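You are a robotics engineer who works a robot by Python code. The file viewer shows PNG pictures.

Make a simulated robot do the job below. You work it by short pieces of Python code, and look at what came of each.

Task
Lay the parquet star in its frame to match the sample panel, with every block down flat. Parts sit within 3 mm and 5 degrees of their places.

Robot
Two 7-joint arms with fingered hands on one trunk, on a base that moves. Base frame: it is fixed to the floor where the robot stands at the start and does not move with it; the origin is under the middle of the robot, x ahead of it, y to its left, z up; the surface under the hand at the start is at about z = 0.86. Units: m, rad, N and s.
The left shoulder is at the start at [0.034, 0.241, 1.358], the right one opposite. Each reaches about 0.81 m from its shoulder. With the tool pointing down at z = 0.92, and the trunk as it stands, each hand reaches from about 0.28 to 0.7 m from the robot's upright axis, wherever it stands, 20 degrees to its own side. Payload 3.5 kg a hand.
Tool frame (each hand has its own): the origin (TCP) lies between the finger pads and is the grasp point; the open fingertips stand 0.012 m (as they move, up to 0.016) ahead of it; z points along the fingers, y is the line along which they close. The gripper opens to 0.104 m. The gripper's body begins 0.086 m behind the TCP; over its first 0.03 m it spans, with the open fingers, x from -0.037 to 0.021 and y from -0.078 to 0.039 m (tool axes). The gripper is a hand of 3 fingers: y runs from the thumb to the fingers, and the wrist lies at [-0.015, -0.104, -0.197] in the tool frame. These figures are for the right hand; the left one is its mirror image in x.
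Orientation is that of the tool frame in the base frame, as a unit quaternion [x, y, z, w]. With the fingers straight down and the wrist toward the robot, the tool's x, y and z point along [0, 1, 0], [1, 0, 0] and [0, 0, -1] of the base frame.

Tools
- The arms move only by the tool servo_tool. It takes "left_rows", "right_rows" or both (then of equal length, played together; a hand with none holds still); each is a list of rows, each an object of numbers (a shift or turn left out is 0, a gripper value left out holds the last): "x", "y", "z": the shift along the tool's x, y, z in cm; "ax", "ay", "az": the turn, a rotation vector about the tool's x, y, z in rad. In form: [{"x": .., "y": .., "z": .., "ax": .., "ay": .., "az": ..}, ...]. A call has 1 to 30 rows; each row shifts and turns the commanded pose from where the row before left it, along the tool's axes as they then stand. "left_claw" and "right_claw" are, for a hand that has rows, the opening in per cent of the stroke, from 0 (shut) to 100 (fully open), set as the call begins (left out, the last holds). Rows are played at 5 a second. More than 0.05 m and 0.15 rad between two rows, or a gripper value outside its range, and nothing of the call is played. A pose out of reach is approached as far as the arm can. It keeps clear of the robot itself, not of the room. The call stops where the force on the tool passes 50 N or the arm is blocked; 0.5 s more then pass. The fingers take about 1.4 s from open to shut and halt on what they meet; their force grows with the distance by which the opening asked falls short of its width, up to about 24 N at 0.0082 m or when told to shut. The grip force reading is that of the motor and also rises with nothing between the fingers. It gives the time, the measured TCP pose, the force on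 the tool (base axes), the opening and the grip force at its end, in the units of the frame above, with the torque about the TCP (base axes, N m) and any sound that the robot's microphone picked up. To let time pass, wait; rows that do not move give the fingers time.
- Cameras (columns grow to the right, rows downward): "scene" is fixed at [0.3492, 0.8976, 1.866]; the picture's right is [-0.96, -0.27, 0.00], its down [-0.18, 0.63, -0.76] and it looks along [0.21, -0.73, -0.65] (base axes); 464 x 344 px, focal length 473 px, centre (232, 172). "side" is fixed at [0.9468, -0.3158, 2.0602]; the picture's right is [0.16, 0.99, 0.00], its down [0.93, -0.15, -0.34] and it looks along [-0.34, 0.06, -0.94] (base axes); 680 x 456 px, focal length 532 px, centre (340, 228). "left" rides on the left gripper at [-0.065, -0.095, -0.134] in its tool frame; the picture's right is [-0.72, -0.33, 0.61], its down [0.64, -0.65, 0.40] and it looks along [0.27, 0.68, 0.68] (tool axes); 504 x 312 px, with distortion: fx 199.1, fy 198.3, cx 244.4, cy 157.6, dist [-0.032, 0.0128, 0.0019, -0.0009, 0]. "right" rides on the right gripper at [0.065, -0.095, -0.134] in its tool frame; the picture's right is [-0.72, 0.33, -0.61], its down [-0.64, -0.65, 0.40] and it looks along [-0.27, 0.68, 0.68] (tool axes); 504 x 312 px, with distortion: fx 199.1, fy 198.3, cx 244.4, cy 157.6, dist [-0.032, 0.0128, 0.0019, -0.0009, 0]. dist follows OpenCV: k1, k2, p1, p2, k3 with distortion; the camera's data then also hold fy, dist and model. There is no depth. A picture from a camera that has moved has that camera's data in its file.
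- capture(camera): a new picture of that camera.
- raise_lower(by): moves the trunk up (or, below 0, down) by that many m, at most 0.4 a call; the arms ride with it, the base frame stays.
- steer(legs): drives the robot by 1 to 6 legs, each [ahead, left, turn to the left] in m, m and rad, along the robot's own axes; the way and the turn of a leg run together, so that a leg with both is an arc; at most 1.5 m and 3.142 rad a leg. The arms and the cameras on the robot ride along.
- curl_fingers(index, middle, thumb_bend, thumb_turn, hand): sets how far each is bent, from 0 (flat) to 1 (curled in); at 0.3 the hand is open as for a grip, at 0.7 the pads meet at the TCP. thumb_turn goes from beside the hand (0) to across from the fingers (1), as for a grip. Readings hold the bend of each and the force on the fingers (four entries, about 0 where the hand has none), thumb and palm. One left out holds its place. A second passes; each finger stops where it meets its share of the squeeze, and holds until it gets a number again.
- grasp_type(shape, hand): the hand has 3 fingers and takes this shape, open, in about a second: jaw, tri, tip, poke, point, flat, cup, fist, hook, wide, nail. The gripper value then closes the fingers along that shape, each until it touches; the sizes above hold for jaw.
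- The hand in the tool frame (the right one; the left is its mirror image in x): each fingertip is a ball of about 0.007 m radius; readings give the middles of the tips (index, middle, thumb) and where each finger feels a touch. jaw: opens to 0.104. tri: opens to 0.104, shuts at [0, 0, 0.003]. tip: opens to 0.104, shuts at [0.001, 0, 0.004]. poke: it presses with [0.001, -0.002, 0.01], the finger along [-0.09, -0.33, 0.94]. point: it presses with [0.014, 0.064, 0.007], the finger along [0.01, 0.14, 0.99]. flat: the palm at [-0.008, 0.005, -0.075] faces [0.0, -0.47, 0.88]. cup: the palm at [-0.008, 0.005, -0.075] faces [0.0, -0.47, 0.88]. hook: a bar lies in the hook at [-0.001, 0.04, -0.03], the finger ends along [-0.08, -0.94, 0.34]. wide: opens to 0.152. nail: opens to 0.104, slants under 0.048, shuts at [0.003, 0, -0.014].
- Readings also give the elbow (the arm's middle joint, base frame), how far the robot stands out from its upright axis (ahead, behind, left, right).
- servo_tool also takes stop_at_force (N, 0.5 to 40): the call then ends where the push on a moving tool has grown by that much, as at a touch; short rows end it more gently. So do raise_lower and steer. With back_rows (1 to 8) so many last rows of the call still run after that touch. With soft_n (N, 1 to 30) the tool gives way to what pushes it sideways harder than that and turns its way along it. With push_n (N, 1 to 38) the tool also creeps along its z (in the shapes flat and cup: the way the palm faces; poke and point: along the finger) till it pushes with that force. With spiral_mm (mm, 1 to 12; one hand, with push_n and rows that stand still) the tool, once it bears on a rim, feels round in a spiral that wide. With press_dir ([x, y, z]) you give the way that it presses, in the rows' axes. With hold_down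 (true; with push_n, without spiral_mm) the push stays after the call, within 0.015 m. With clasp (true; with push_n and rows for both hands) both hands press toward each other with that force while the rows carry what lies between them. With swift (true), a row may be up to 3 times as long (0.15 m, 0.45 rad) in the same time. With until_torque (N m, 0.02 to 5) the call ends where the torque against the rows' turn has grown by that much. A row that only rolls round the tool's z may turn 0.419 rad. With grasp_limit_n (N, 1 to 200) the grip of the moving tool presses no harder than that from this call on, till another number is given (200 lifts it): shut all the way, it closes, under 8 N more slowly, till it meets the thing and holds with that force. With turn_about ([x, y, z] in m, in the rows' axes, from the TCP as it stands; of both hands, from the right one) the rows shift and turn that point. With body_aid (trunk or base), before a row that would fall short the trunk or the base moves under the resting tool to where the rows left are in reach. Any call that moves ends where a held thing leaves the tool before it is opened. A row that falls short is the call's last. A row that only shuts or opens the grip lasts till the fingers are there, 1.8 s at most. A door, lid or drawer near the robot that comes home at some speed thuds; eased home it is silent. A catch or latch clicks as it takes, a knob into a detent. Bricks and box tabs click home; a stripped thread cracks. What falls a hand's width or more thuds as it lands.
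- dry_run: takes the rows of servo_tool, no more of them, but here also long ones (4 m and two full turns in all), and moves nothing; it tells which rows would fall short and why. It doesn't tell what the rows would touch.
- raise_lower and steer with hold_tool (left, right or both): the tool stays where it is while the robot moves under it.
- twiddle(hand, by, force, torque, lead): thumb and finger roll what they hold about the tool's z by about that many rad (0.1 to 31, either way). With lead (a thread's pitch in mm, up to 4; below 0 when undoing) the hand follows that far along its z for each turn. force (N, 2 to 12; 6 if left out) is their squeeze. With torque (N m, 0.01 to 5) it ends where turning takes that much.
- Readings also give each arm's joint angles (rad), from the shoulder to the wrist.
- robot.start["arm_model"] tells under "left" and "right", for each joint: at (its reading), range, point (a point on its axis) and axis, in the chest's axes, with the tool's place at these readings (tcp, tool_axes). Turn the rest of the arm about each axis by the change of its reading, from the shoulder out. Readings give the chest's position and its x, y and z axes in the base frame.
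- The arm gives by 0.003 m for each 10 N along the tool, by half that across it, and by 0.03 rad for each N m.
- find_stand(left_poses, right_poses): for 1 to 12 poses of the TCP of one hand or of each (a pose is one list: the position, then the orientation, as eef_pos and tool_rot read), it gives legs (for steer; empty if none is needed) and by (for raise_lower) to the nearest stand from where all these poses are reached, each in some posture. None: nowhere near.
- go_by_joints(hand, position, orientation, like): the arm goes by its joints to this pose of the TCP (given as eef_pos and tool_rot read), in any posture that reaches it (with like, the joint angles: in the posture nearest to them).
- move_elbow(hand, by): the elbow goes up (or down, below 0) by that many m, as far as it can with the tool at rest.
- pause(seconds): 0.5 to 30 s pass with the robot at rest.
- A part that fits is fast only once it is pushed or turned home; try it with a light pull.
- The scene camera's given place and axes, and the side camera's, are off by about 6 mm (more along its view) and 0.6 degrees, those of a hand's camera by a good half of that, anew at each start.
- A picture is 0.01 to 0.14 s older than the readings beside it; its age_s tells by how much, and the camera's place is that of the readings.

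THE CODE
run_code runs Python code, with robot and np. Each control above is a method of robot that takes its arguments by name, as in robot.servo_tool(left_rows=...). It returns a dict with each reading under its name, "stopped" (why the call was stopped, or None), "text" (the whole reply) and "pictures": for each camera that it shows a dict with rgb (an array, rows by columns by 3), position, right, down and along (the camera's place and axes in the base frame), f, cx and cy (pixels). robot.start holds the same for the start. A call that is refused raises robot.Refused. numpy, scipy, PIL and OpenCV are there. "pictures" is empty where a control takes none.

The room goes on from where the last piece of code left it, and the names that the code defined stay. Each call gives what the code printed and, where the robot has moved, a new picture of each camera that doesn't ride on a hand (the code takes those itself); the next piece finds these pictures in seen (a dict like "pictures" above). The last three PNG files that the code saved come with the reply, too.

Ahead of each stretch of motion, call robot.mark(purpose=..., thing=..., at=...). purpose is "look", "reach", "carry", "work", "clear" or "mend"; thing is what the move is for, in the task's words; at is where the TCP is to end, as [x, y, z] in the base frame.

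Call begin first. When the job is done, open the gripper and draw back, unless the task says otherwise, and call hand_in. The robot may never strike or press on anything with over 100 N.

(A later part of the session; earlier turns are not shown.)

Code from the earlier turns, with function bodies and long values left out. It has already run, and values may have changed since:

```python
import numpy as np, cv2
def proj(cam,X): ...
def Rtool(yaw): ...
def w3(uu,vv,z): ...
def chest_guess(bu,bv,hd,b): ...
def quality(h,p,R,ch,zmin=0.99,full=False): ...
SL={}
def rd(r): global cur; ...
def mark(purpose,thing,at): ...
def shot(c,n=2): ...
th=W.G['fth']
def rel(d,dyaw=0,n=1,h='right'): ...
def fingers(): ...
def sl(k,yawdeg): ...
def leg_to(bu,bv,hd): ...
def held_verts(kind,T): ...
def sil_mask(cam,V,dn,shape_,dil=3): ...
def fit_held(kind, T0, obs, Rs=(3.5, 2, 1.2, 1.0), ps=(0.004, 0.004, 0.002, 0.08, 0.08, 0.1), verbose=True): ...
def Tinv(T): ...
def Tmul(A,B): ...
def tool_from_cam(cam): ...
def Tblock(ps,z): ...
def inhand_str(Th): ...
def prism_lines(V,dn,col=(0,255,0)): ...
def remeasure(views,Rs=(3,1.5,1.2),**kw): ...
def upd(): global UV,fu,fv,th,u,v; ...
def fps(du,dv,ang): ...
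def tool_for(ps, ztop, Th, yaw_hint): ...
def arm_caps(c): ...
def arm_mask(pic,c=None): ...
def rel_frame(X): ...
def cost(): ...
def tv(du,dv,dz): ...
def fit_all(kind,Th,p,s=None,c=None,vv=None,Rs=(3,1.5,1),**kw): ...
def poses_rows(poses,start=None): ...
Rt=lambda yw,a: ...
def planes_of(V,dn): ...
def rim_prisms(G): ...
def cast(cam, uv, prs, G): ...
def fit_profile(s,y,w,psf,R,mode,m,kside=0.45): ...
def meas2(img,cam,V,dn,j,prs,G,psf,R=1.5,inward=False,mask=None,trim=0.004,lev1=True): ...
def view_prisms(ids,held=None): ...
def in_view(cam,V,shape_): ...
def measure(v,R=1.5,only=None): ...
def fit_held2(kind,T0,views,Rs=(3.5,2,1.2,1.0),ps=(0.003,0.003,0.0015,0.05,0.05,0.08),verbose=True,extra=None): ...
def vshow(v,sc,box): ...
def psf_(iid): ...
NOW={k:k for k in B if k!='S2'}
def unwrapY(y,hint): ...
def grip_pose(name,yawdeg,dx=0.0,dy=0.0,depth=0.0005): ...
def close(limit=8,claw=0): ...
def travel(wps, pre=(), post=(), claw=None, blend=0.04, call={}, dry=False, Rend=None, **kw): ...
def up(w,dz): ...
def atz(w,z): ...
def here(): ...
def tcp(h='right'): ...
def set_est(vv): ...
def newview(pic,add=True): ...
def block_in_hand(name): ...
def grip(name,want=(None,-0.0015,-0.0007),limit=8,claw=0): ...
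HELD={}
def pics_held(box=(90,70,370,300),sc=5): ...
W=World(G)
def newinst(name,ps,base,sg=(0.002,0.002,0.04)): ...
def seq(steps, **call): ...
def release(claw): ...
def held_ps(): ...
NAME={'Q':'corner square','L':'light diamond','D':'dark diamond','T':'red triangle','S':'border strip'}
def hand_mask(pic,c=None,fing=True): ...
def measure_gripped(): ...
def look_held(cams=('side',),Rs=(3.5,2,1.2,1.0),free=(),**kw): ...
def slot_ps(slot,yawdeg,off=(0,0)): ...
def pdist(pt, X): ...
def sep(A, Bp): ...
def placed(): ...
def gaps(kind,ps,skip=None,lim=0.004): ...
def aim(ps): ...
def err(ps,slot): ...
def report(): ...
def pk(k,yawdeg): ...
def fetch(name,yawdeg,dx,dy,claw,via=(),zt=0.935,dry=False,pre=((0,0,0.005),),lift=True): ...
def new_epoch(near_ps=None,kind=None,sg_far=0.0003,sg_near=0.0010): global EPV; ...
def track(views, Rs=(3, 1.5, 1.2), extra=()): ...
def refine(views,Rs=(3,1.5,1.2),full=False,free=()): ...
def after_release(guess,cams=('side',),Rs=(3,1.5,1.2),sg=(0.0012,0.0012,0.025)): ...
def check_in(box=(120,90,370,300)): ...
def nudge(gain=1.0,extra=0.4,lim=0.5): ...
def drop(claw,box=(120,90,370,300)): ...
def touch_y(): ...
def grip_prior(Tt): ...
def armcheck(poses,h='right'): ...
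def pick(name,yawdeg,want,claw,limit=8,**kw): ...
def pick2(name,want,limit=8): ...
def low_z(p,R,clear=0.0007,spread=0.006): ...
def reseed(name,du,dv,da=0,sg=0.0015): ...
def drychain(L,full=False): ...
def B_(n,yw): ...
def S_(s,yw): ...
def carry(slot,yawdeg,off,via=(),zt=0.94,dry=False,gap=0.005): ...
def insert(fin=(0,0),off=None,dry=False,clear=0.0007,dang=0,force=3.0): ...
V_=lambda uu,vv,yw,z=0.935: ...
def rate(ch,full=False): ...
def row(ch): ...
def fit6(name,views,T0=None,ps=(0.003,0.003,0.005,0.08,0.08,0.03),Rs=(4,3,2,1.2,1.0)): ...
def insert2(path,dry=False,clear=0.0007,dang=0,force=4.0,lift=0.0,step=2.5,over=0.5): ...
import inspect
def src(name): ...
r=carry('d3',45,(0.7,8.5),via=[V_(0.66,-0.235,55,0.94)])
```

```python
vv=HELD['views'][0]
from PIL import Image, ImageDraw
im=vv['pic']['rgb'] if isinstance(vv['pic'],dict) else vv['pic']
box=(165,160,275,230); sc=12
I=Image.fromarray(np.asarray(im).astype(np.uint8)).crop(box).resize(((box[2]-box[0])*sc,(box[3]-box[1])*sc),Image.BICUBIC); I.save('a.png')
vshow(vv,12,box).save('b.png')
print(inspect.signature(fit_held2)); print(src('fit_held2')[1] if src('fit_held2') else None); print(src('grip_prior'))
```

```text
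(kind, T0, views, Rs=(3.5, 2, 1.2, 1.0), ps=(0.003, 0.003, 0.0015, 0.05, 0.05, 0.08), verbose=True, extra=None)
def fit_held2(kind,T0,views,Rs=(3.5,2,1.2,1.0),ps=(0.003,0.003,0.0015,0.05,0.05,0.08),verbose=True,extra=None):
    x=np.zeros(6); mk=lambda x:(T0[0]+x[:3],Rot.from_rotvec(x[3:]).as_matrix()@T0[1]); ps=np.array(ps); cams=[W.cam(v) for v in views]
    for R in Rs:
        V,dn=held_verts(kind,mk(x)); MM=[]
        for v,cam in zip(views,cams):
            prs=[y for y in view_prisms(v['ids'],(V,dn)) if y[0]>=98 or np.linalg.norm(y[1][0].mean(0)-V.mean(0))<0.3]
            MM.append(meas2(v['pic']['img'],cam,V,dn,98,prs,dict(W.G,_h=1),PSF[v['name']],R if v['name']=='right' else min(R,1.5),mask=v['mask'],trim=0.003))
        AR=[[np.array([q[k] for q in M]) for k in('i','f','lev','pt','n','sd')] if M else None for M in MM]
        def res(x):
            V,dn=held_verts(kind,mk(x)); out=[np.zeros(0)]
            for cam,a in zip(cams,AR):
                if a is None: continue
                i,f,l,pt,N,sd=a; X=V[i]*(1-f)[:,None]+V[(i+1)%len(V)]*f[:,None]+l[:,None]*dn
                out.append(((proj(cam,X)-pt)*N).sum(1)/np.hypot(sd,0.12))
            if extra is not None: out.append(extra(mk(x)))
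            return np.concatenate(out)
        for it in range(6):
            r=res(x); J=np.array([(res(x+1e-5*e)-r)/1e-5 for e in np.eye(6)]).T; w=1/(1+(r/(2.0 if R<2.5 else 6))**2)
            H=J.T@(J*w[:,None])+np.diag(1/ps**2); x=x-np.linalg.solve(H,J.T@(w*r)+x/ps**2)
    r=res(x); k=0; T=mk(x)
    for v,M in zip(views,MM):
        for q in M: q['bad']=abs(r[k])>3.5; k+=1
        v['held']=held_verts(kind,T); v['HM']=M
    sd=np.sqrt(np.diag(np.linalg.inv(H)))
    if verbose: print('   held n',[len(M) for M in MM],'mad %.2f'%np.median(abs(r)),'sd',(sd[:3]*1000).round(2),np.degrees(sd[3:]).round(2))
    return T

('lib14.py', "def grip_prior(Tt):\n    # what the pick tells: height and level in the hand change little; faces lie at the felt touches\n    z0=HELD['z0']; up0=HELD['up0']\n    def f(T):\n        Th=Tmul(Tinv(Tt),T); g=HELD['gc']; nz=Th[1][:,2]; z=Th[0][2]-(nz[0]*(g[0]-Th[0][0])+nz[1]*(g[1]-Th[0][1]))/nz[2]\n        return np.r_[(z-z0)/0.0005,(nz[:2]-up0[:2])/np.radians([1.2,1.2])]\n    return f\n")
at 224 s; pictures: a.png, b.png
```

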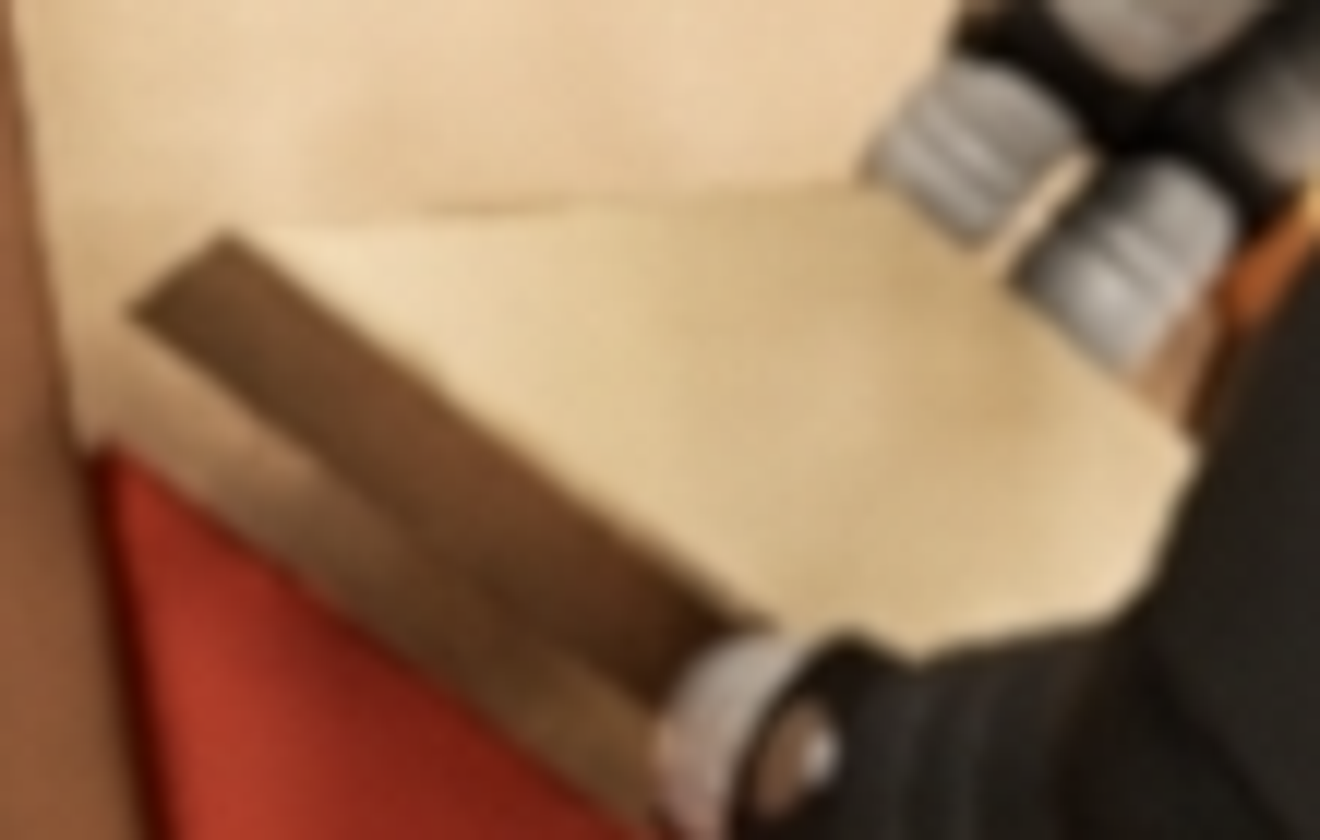

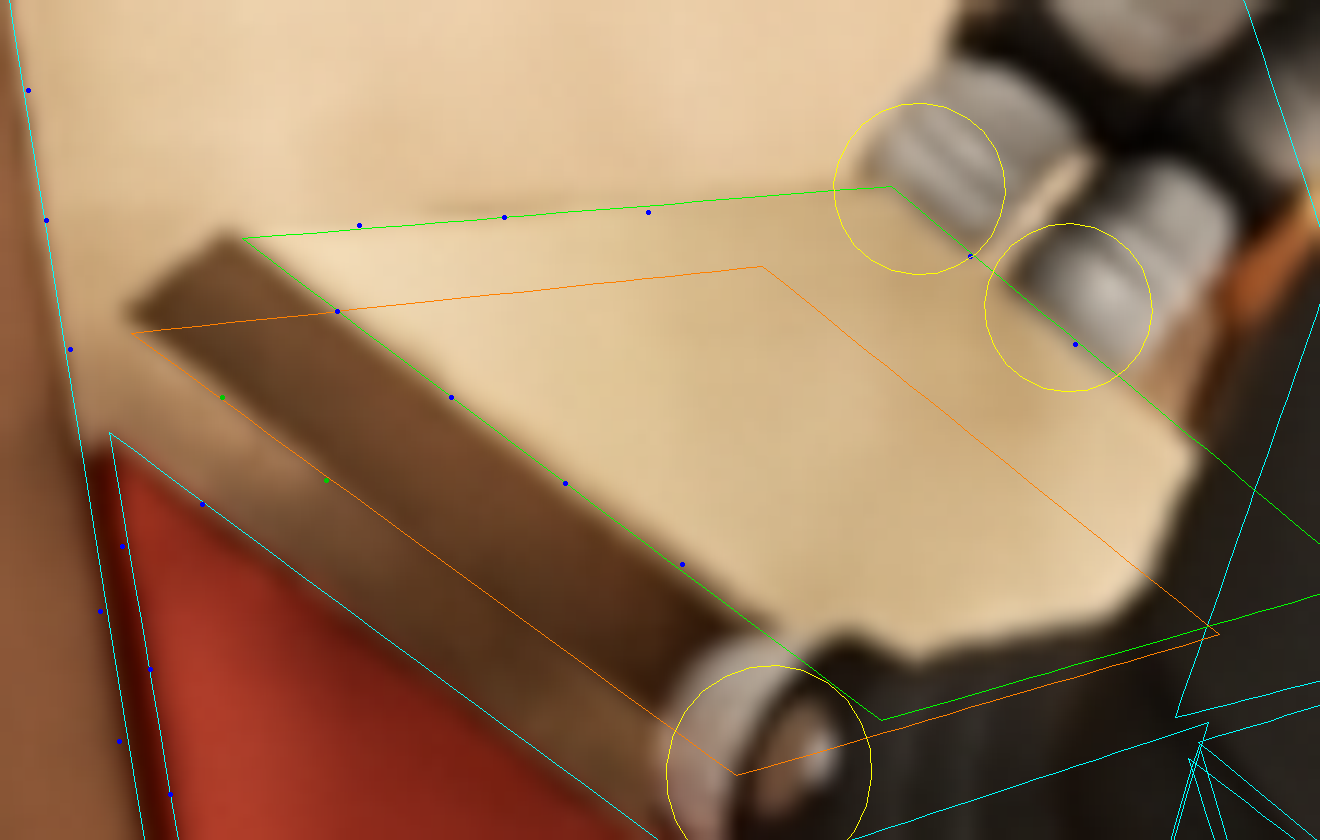

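```python
def refit_pts(pts,sd=0.15,Rs=(1.2,1.0),T0=None):
    # pts: list of (vertex index, level 0 top / 1 bottom, px, py)
    vv=HELD['views'][0]; cam=W.cam(vv); kind=HELD['kind']; gp=grip_prior(tcp())
    def ex(T):
        V,dn=held_verts(kind,T); X=np.array([V[i]+l*dn for i,l,_,_ in pts]); return np.r_[gp(T),((proj(cam,X)-np.array([q[2:] for q in pts]))/sd).ravel()]
    m1=vv['mask']; vv['mask']=hand_mask(vv['pic'],fing=False)
    T=fit_held2(kind,T0 or HELD['T'],[vv],Rs=Rs,extra=ex); vv['mask']=m1
    HELD['Th']=Tmul(Tinv(tcp()),T); HELD['T']=T; print('   refit',inhand_str(HELD['Th']))
    V,dn=held_verts(kind,T); print('   bottom corners',rel_frame(V+dn).round(1).tolist(),'over floor',((V[:,2]+dn[2]-W.G['zf'])*1000).round(1))
V,dn=held_verts('L',HELD['T']); cam=W.cam(vv); P0=proj(cam,V); P1=proj(cam,V+dn); print(P0.round(2),P1.round(2))
i=int(np.argmin(P0[:,0]))
pts=[(i,0,P0[i,0]+(222-242)/12,P0[i,1]+(228-238)/12),(i,1,P1[i,0]+(118-133)/12,P1[i,1]+(312-333)/12)]
Tg=Tmul(tcp(),(np.array([0.0037,-0.0014,0.0004]),HELD['Th'][1]))
refit_pts(pts,T0=Tg); vshow(vv,12,box).save('a.png'); insert(fin=(0,0),dry=True)
```

```text
[[185.21 179.89]
 [238.44 220.06]
 [278.71 208.47]
 [239.25 175.51]] [[175.98 187.77]
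 [226.41 224.65]
 [266.62 212.91]
 [228.56 182.19]]
   held n [9] mad 0.74 sd [0.27 0.17 0.46] [0.53 0.38 0.33]
   refit in hand mm [ 3.82 -0.98  0.43] tilt(x,y) [0.29 1.2 ] ang 112.25
   bottom corners [[-94.6, 47.4], [-54.8, 8.9], [0.5, 9.8], [-39.3, 48.3]] over floor [22.4 22.7 22.1 21.8]
   fix [-0.16 -0.47] slack [-0.26  0.33] yaw -0.96 down -9.6 slide [-0.7 -8.5] gaps on entry {'Sn': 2.2, 'd0': 2.5} at the end {'Sn': 1.6, 'd4': -0.9, 'd5': 0.8, 'd6': 1.5, 'd7': 0.5, 'd0': -0.3, 'Tn': -1.2}
at 224 s; pictures: a.png
```

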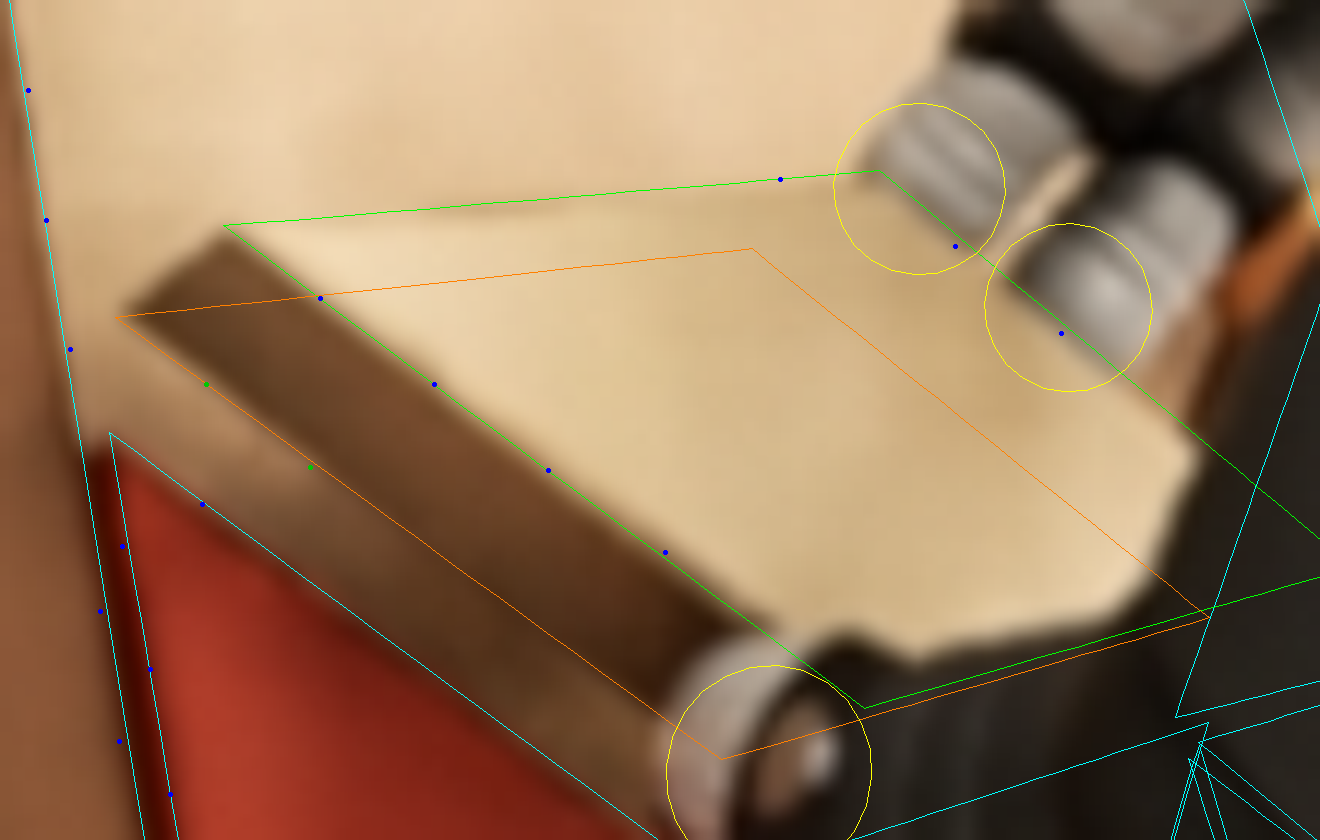

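```python
HELD['Th']=(HELD['Th'][0]-np.array([0.0003,0.0001,0]),HELD['Th'][1])
mark('carry',NAME['L'],tcp()[0]+tv(-0.0007,-0.0085,-0.0096))
insert(fin=(0,0.2),force=4)
g=check_in()
```

```text
fix [-0.3  -0.18] slack [-0.26  0.33] yaw -0.96 down -9.6 slide [-0.7 -8.3] gaps on entry {'Sn': 2.2, 'd0': 2.5} at the end {'Sn': 1.6, 'd4': -0.7, 'd5': 1.0, 'd6': 1.7, 'd7': 0.7, 'd0': -0.4, 'Tn': -1.1}
t=225.5 stop=None uv=[ 0.7973 -0.1502] z=0.9052 yaw=45.31 tilt=[-0.17 -0.3 ] F=[-1.4, 0.3, 0.7] gap=0.0334 gf=8.1 elbow=[ 0.457 -0.272  1.081] q=[-0.41  0.68  0.85  1.64  1.18 -1.19 -0.62]
   > right_touch: [[0.0077, 0.0172, 0.0047], [-0.0111, 0.0178, 0.0042], [0.0, -0.0206, 0.0024]]
    ['right_bend: [0.58, 0.58, 0.56, 1.0]', 'right_finger forces: [3.5, 3.8, 0.0, 0.0, 7.1, 0.0]', 'right_fingertips: [[0.0068, 0.0232, 0.0038], [-0.0107, 0.023, 0.0044], [0.0002, -0.0267, 0.0034]]', 'right_touch: [[0.0077, 0.0172, 0.0047], [-0.0111, 0.0178, 0.0042], [0.0, -0.0206, 0.0024]]']
   views [('right', 148, 0.14, [0.5, -0.2, 0.9, -0.6, 0.1, 0.4])]
   held n [10] mad 0.41 sd [0.33 0.29 0.45] [0.98 0.83 0.66]
   hand only  in hand mm [ 3.61 -1.65  0.72] tilt(x,y) [0.32 0.47] ang 111.13
   held n [10, 0] mad 0.41 sd [0.33 0.29 0.45] [0.98 0.83 0.66]
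   all        in hand mm [ 3.61 -1.65  0.72] tilt(x,y) [0.32 0.46] ang 111.13
   bottom corners (frame mm) [[-94.8, 39.9], [-56.4, 0.0], [-1.1, -1.0], [-39.5, 38.9]] over floor [11.9 12.6 12.8 12.1]
   now [-0.2  -0.24 -1.07] wanted [0.  0.2 0. ] {'Sn': 1.6, 'd4': -1.1, 'd5': -0.3, 'd6': -0.3, 'd7': 0.5, 'd0': 0.8, 'Tn': -0.7}
at 226 s; pictures: scene, side, a.png, b.png
```

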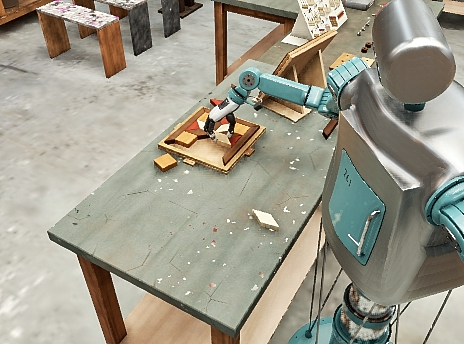

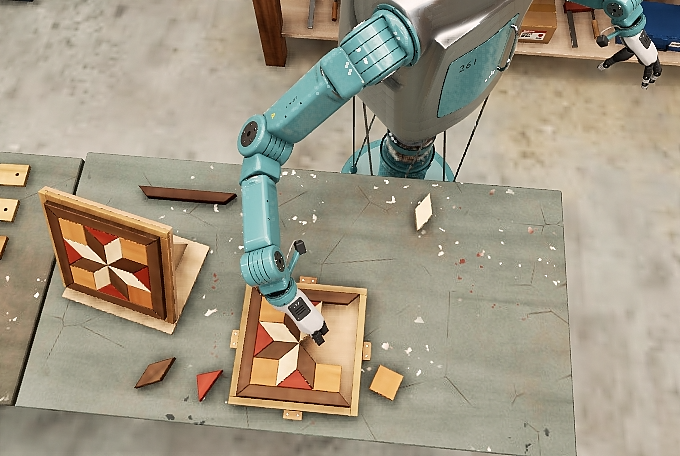

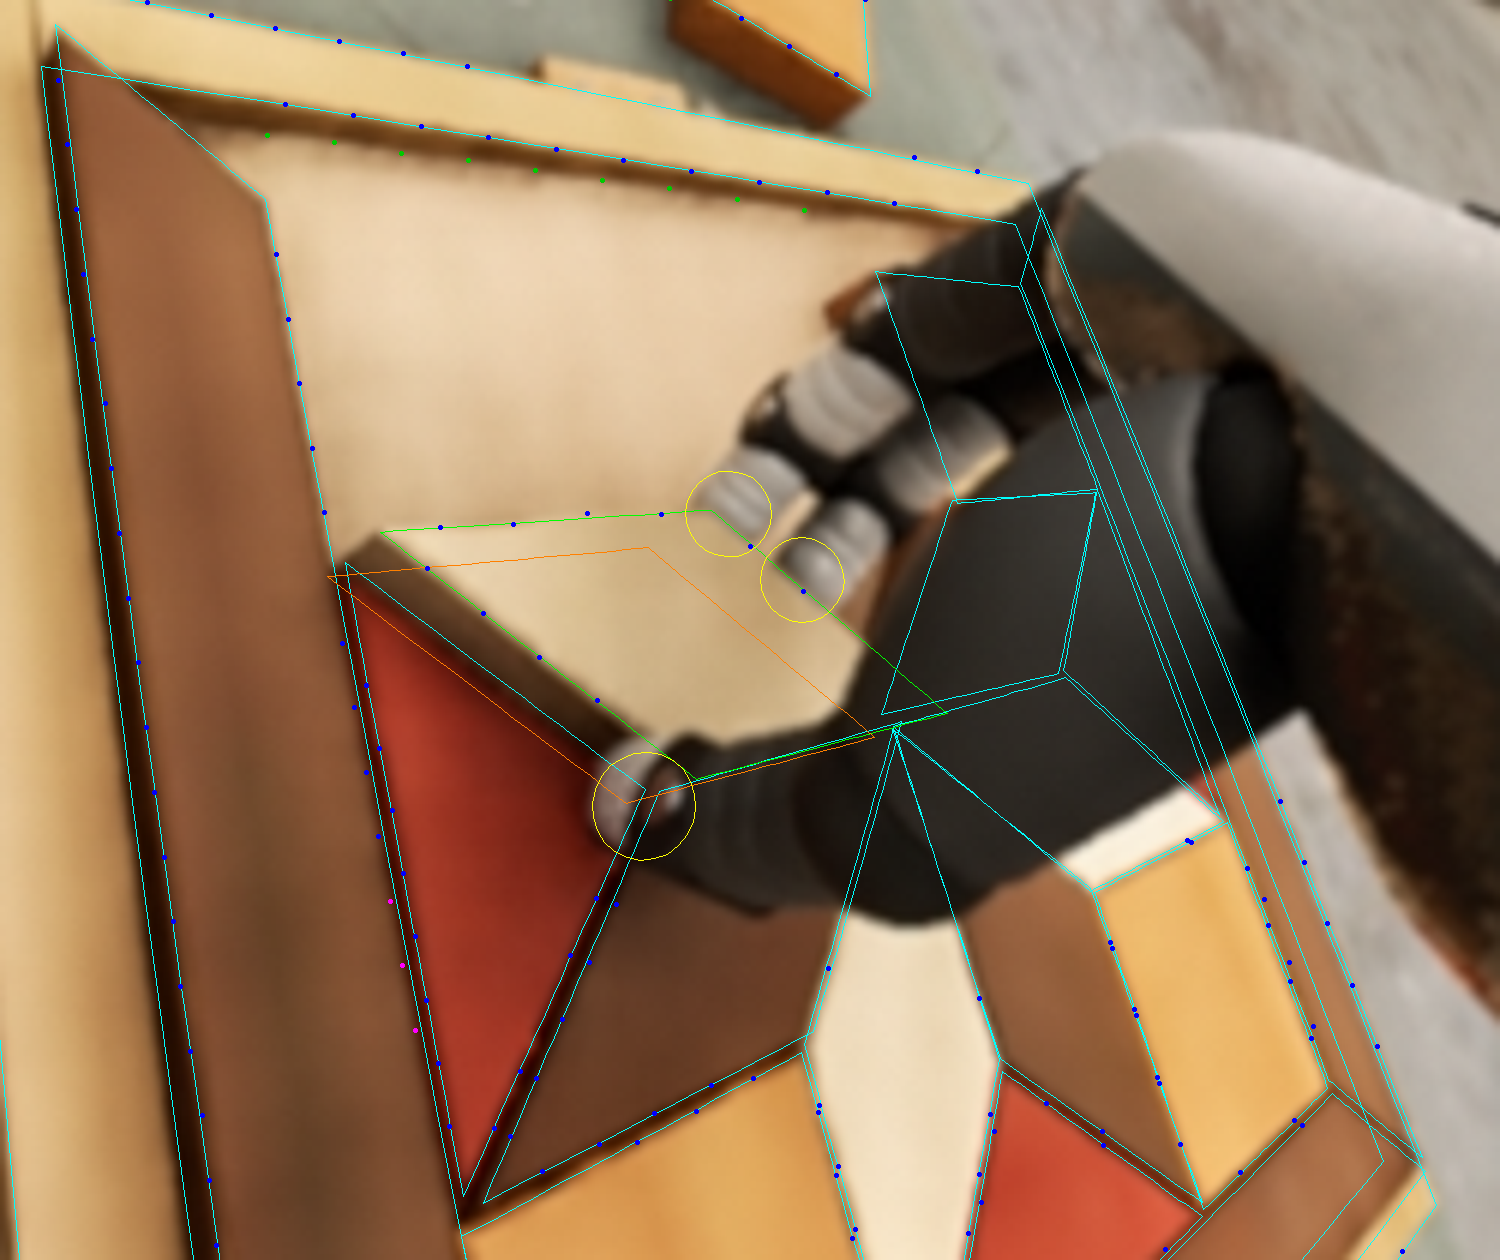

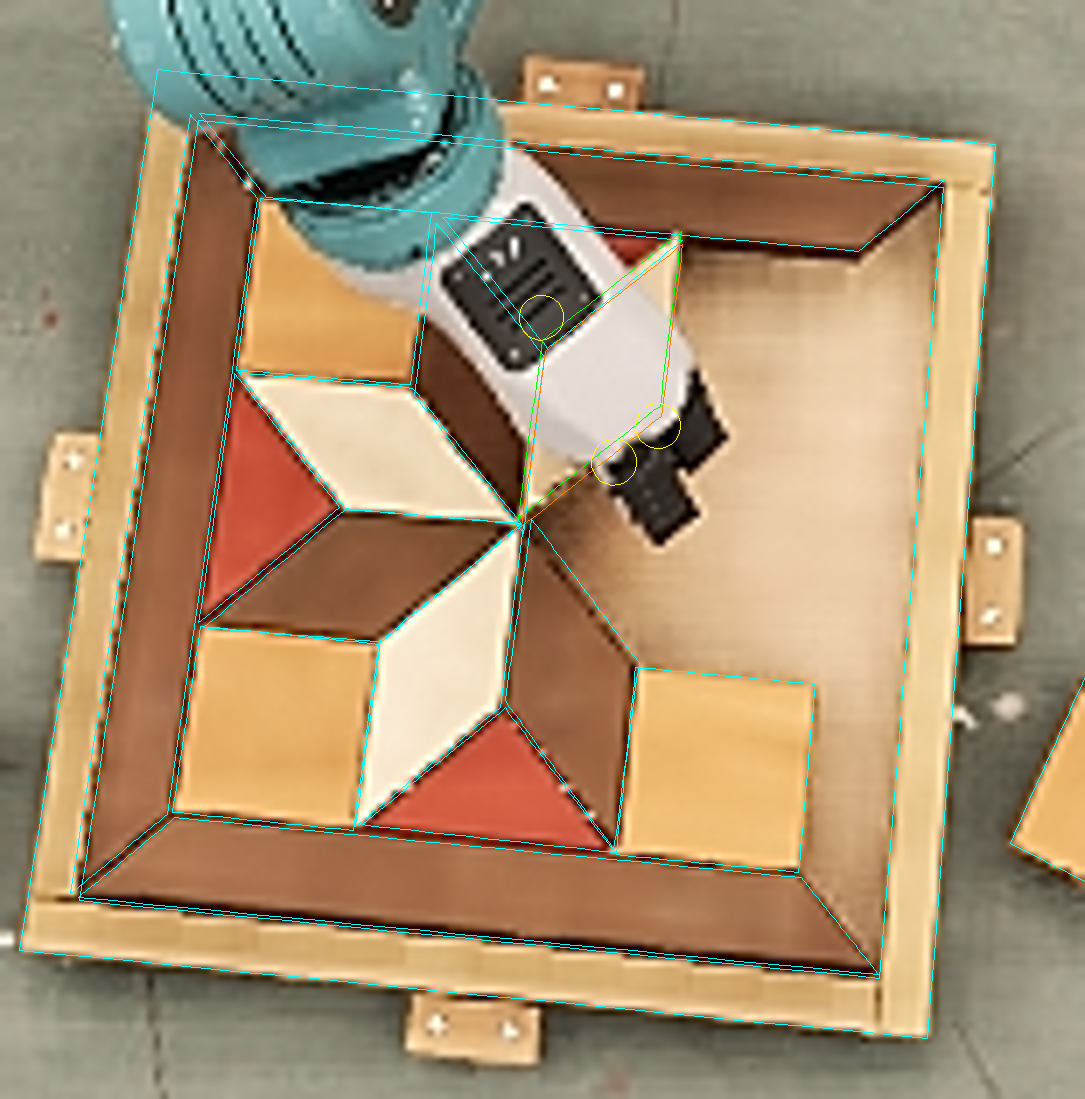

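```python
reseed('T1',0,0.5,0); reseed('D1',-2,0,-1)
k=drop(45)
```

```text
t=226.9 stop=None uv=[ 0.7973 -0.1504] z=0.9054 yaw=45.15 tilt=[-0.31 -0.09] F=[-0.1, 0.7, -0.5] gap=0.0461 gf=0.0 elbow=[ 0.457 -0.272  1.081] q=[-0.41  0.68  0.85  1.64  1.17 -1.19 -0.62]
    ['right_bend: [0.52, 0.52, 0.52, 1.0]', 'right_finger forces: [0.0, 0.0, 0.0, 0.1, 0.1, 0.1]', 'right_fingertips: [[0.0062, 0.0298, 0.0044], [-0.0108, 0.0314, 0.0037], [-0.0003, -0.0317, 0.0021]]']
   views [('right', 164, 0.14, [0.5, -0.1, 0.7, 0.5, 0.3, -0.5]), ('side', 164, 0.13, '')]
   laid L2 [-0.16  0.23 -1.46] drop shift [ 0.04  0.47 -0.39] sd [0.19 0.23 0.28]
   S2 Sr [-0.55 -1.41 -0.07] {'Sn': 2.4, 'Qnr': 0.7, 'd5': 1.9, 'Tr': 0.6, 'd6': 2.6, 'Qfr': 1.4, 'Sf': 2.3}
   S4 Sn [-0.57  1.03 -0.01] {'Sr': 2.4, 'Qnr': 0.1, 'Tn': 1.0, 'd3': 1.7}
   Q2 Qnr [-0.87 -0.97  0.39] {'Sr': 0.7, 'Sn': 0.1, 'd4': 1.9, 'd5': 0.8, 'Tr': 1.3}
   D2 d4 [1.96 0.52 0.32] {'Qnr': 1.9, 'd5': -0.8, 'd6': -0.7, 'd7': -0.8, 'd0': 0.9, 'Tn': 2.0, 'd3': -1.3}
   L4 d5 [-0.54 -0.24  0.06] {'Sr': 1.9, 'Qnr': 0.8, 'd4': -0.8, 'Tr': 1.1, 'd6': 0.1, 'd7': -0.1, 'd0': 2.3, 'd3': 0.3}
   T3 Tr [-0.88 -1.27  0.31] {'Sr': 0.6, 'Qnr': 1.3, 'd5': 1.1, 'd6': 1.8, 'Qfr': 1.1}
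   D3 d6 [-0.71  0.22  0.22] {'Sr': 2.6, 'd4': -0.7, 'd5': 0.1, 'Tr': 1.8, 'Qfr': -0.1, 'd7': -0.8, 'd0': 2.0, 'd3': 0.5}
   Q3 Qfr [-1.01 -0.56 -0.32] {'Sr': 1.4, 'Tr': 1.1, 'd6': -0.1, 'd7': 0.4, 'Tf': 2.6, 'Sf': 1.2}
   L3 d7 [-1.65 -0.58 -0.12] {'d4': -0.8, 'd5': -0.1, 'd6': -0.8, 'Qfr': 0.4, 'd0': 0.4, 'Tf': 0.9, 'Sf': 2.3, 'd3': 0.1}
   D1 d0 [-3.5  -0.36 -2.21] {'d4': 0.9, 'd5': 2.3, 'd6': 2.0, 'd7': 0.4, 'Qfl': 0.1, 'Tf': -0.5, 'd3': -0.1}
   Q1 Qfl [-1.   -0.56  0.02] {'d0': 0.1, 'Tf': 0.3, 'Sf': 1.4}
   T2 Tf [-2.08  0.69 -0.68] {'Qfr': 2.6, 'd7': 0.9, 'd0': -0.5, 'Qfl': 0.3, 'Sf': 2.1}
   S3 Sf [-0.23  0.35  0.01] {'Sr': 2.3, 'Qfr': 1.2, 'd7': 2.3, 'Qfl': 1.4, 'Tf': 2.1}
   T1 Tn [-0.07  0.56 -0.24] {'Sn': 1.0, 'd4': 2.0, 'd3': 0.2}
   L2 d3 [-0.16  0.23 -1.46] {'Sn': 1.7, 'd4': -1.3, 'd5': 0.3, 'd6': 0.5, 'd7': 0.1, 'd0': -0.1, 'Tn': 0.2}
at 227 s; pictures: scene, side, a.png, b.png
```

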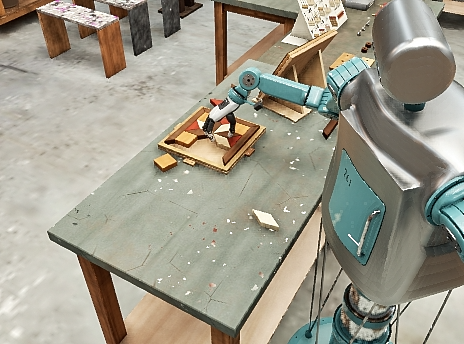

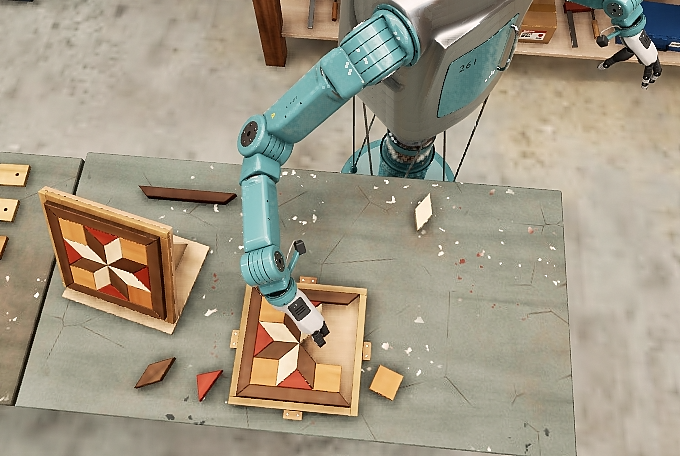

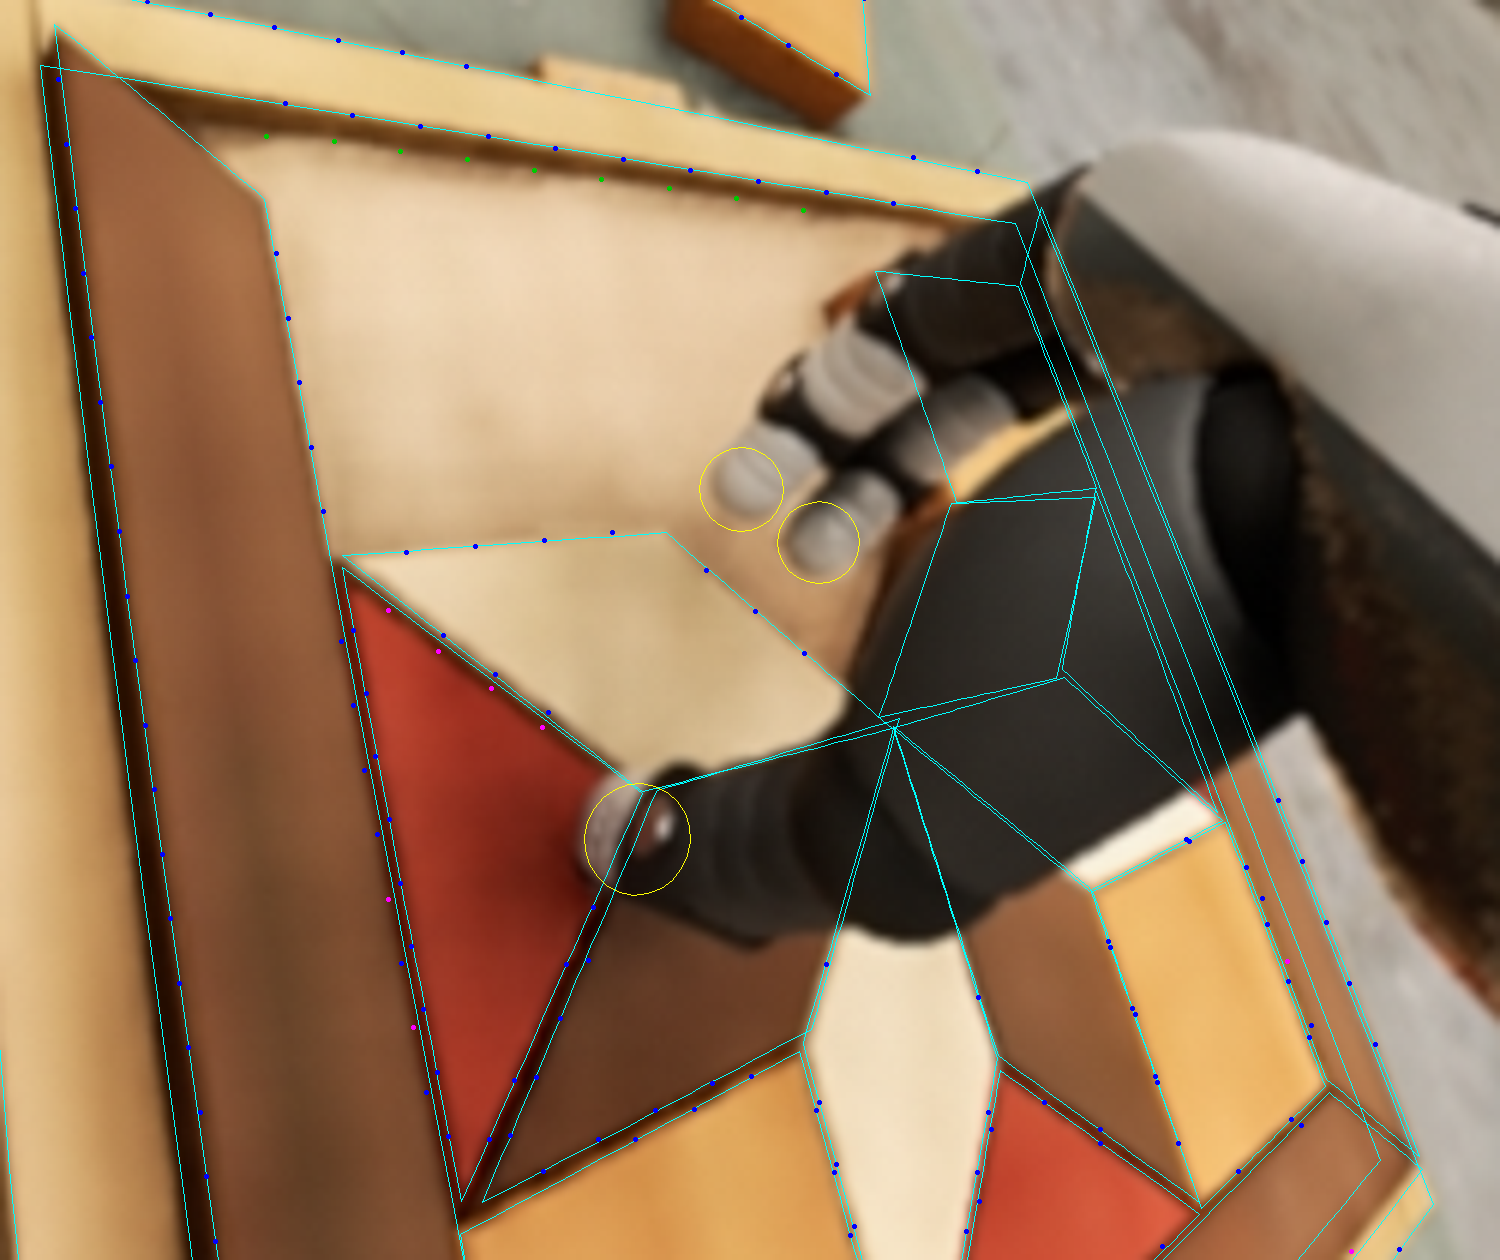

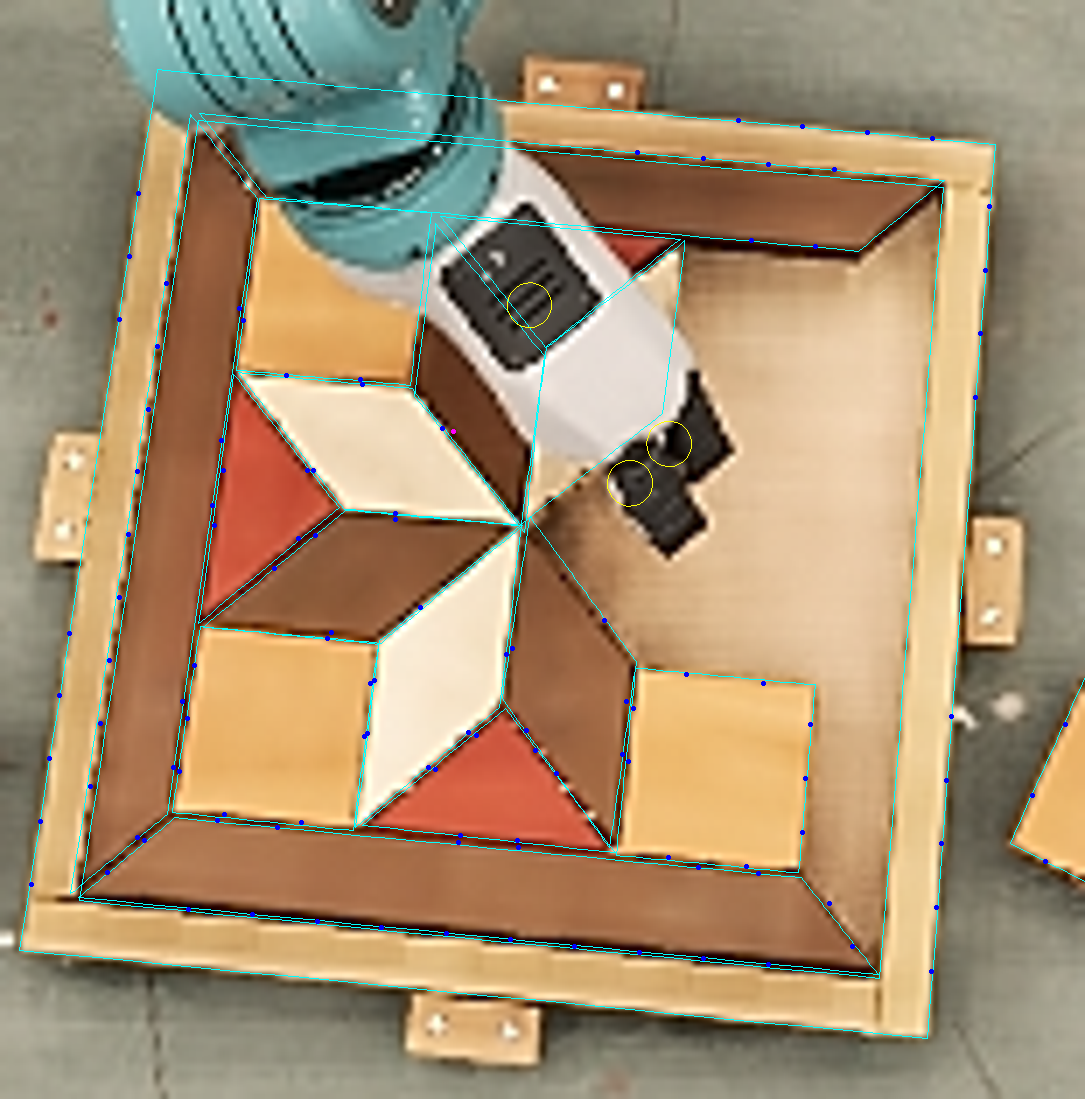

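```python
print(cur['trunk travel left (down, up)'],cur['robot x, y, heading'],cur['stands out'],cur['chest position'],cur['chest axes'])
print(chest_guess(0.169,0.07,np.radians(45),-0.07))
J=[('L1',53),('d1',-45),('D4',-114),('d2',45),('T4',62),('Tl',90),('Q4',-21),('Qnl',0),('Q4',69),('Qnl',90),('S1',0),('Sl',-90),('S1',180),('Sl',90)]
def sc(ch):
    o=[]
    for n,y in J:
        _,a,b,_=(S_(n,y) if n in SL else B_(n,y)); o.append(quality('right',w3(a,b,0.9),Rtool(th+np.radians(y)),ch))
    return np.array(o)
print(' '*28,' '.join('%6s'%(n+str(y))[:6] for n,y in J))
for bv in (0.07,-0.05,-0.10,-0.15,-0.2):
  for hd in (30,45):
    for b in (-0.07,-0.2,-0.33):
        print('%6.2f %3d %6.2f           '%(bv,hd,b),' '.join('%6.2f'%x for x in sc(chest_guess(0.169,bv,np.radians(hd),b))))
```

```text
[-0.377, 0.377] [0.1815, 0.0249, 0.529] [0.379, 0.24, 0.468, 0.666] [0.2044, 0.0399, 1.2826] [[0.8595, 0.5057, -0.0746], [-0.5071, 0.8619, 0.0], [0.0643, 0.0378, 0.9972]]
(array([0.1966, 0.034 , 1.289 ]), array([[ 0.8614, -0.5054,  0.0515],
       [ 0.5045,  0.8629,  0.0302],
       [-0.0597,  0.    ,  0.9982]]))
                               L153  d1-45 D4-114   d245   T462   Tl90  Q4-21   Qnl0   Q469  Qnl90    S10  Sl-90  S1180   Sl90
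  0.07  30  -0.07              0.09   0.73  -1.00   0.98  -1.00   0.09   0.39   0.67  -1.00   0.70   0.48   0.18   0.56   0.13
  0.07  30  -0.20             -1.00   0.53  -1.00   0.82  -1.00   0.52   0.71   0.41   0.33   0.75   0.49   0.30   0.64   0.56
  0.07  30  -0.33             -1.00   0.51  -1.00   0.63  -1.00   0.50   0.46   0.19   0.54   0.51   0.22   0.17   0.49   0.50
  0.07  45  -0.07             -1.00   0.75  -1.00   0.73  -1.00   0.42   0.89   0.51   0.32   0.75   0.50   0.41   0.34   0.48
  0.07  45  -0.20             -1.00   0.68  -1.00   0.60  -1.00   0.68   0.64   0.27   0.75   0.67   0.20   0.36   0.66   0.70
  0.07  45  -0.33             -1.00   0.48  -1.00   0.41  -1.00   0.47   0.62   0.15   0.63   0.42   0.04   0.32   0.43   0.51
 -0.05  30  -0.07              0.38   0.56  -1.00   1.04  -1.00   0.12  -1.00   0.76  -1.00   0.76   0.40  -1.00   0.60   0.09
 -0.05  30  -0.20              0.11   0.47  -1.00   0.82  -1.00   0.57   0.36   0.49   0.13   0.81   0.20   0.17   0.56   0.54
 -0.05  30  -0.33             -1.00   0.33  -1.00   0.54   0.07   0.52   0.52   0.22   0.61   0.59   0.19   0.13   0.46   0.54
 -0.05  45  -0.07              0.19   0.65  -1.00   0.87  -1.00   0.55   0.48   0.54   0.20   1.02   0.23   0.29   0.44   0.55
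 -0.05  45  -0.20             -1.00   0.41  -1.00   0.62  -1.00   0.75   0.61   0.28   0.64   0.76   0.27   0.23   0.59   0.78
 -0.05  45  -0.33             -1.00   0.43  -1.00   0.45  -1.00   0.52   0.47   0.07   0.65   0.57   0.04   0.23   0.52   0.57
 -0.10  30  -0.07              0.54   0.37  -1.00   0.98  -1.00   0.06  -1.00   0.80  -1.00   0.70   0.24  -1.00   0.52   0.01
 -0.10  30  -0.20              0.29   0.50  -1.00   0.84  -1.00   0.51   0.09   0.58  -1.00   0.85   0.02  -1.00   0.43   0.46
 -0.10  30  -0.33             -0.02   0.29   0.03   0.55   0.28   0.53   0.49   0.29   0.58   0.64   0.13   0.14   0.34   0.54
 -0.10  45  -0.07              0.33   0.60  -1.00   0.88  -1.00   0.53   0.24   0.60   0.08   1.02   0.13   0.06   0.47   0.49
 -0.10  45  -0.20              0.05   0.39  -1.00   0.63   0.05   0.81   0.62   0.33   0.52   0.77   0.17   0.26   0.43   0.81
 -0.10  45  -0.33             -1.00   0.41   0.13   0.42   0.25   0.60   0.42   0.10   0.58   0.55   0.00   0.15   0.48   0.58
 -0.15  30  -0.07              0.66   0.14  -1.00   0.87  -1.00  -1.00  -1.00   0.79  -1.00   0.60   0.11  -1.00   0.49  -1.00
 -0.15  30  -0.20              0.48   0.47  -1.00   0.82  -1.00   0.41  -1.00   0.66  -1.00   0.82  -1.00  -1.00   0.32   0.33
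 -0.15  30  -0.33              0.07   0.33   0.12   0.54   0.46   0.60   0.48   0.39   0.48   0.55  -1.00   0.11   0.21   0.60
 -0.15  45  -0.07              0.50   0.59  -1.00   0.92  -1.00   0.46  -1.00   0.69  -1.00   1.07   0.09  -1.00   0.49   0.40
 -0.15  45  -0.20              0.23   0.40  -1.00   0.66   0.23   0.80   0.41   0.42   0.35   0.79  -1.00   0.24   0.29   0.79
 -0.15  45  -0.33              0.02   0.36   0.28   0.42   0.49   0.57   0.40   0.16   0.54   0.55   0.04   0.07   0.31   0.60
 -0.20  30  -0.07              0.51  -1.00  -1.00   0.71  -1.00  -1.00  -1.00   0.79  -1.00   0.45   0.01  -1.00   0.50  -1.00
 -0.20  30  -0.20              0.53   0.33  -1.00   0.80   0.07   0.26  -1.00   0.63  -1.00   0.81  -1.00  -1.00   0.25   0.15
 -0.20  30  -0.33              0.20   0.36   0.17   0.59   0.55   0.59   0.14   0.49   0.26   0.59  -1.00  -1.00   0.10   0.58
 -0.20  45  -0.07              0.69   0.46  -1.00   0.99  -1.00   0.34  -1.00   0.74  -1.00   0.98   0.06  -1.00   0.41   0.26
 -0.20  45  -0.20              0.43   0.43  -1.00   0.72   0.37   0.79   0.10   0.53   0.15   0.86  -1.00  -1.00   0.18   0.71
 -0.20  45  -0.33              0.21   0.27   0.39   0.45   0.53   0.62   0.46   0.26   0.55   0.58   0.00   0.08   0.16   0.60
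at 227 s; pictures: none, as the robot has not moved
```

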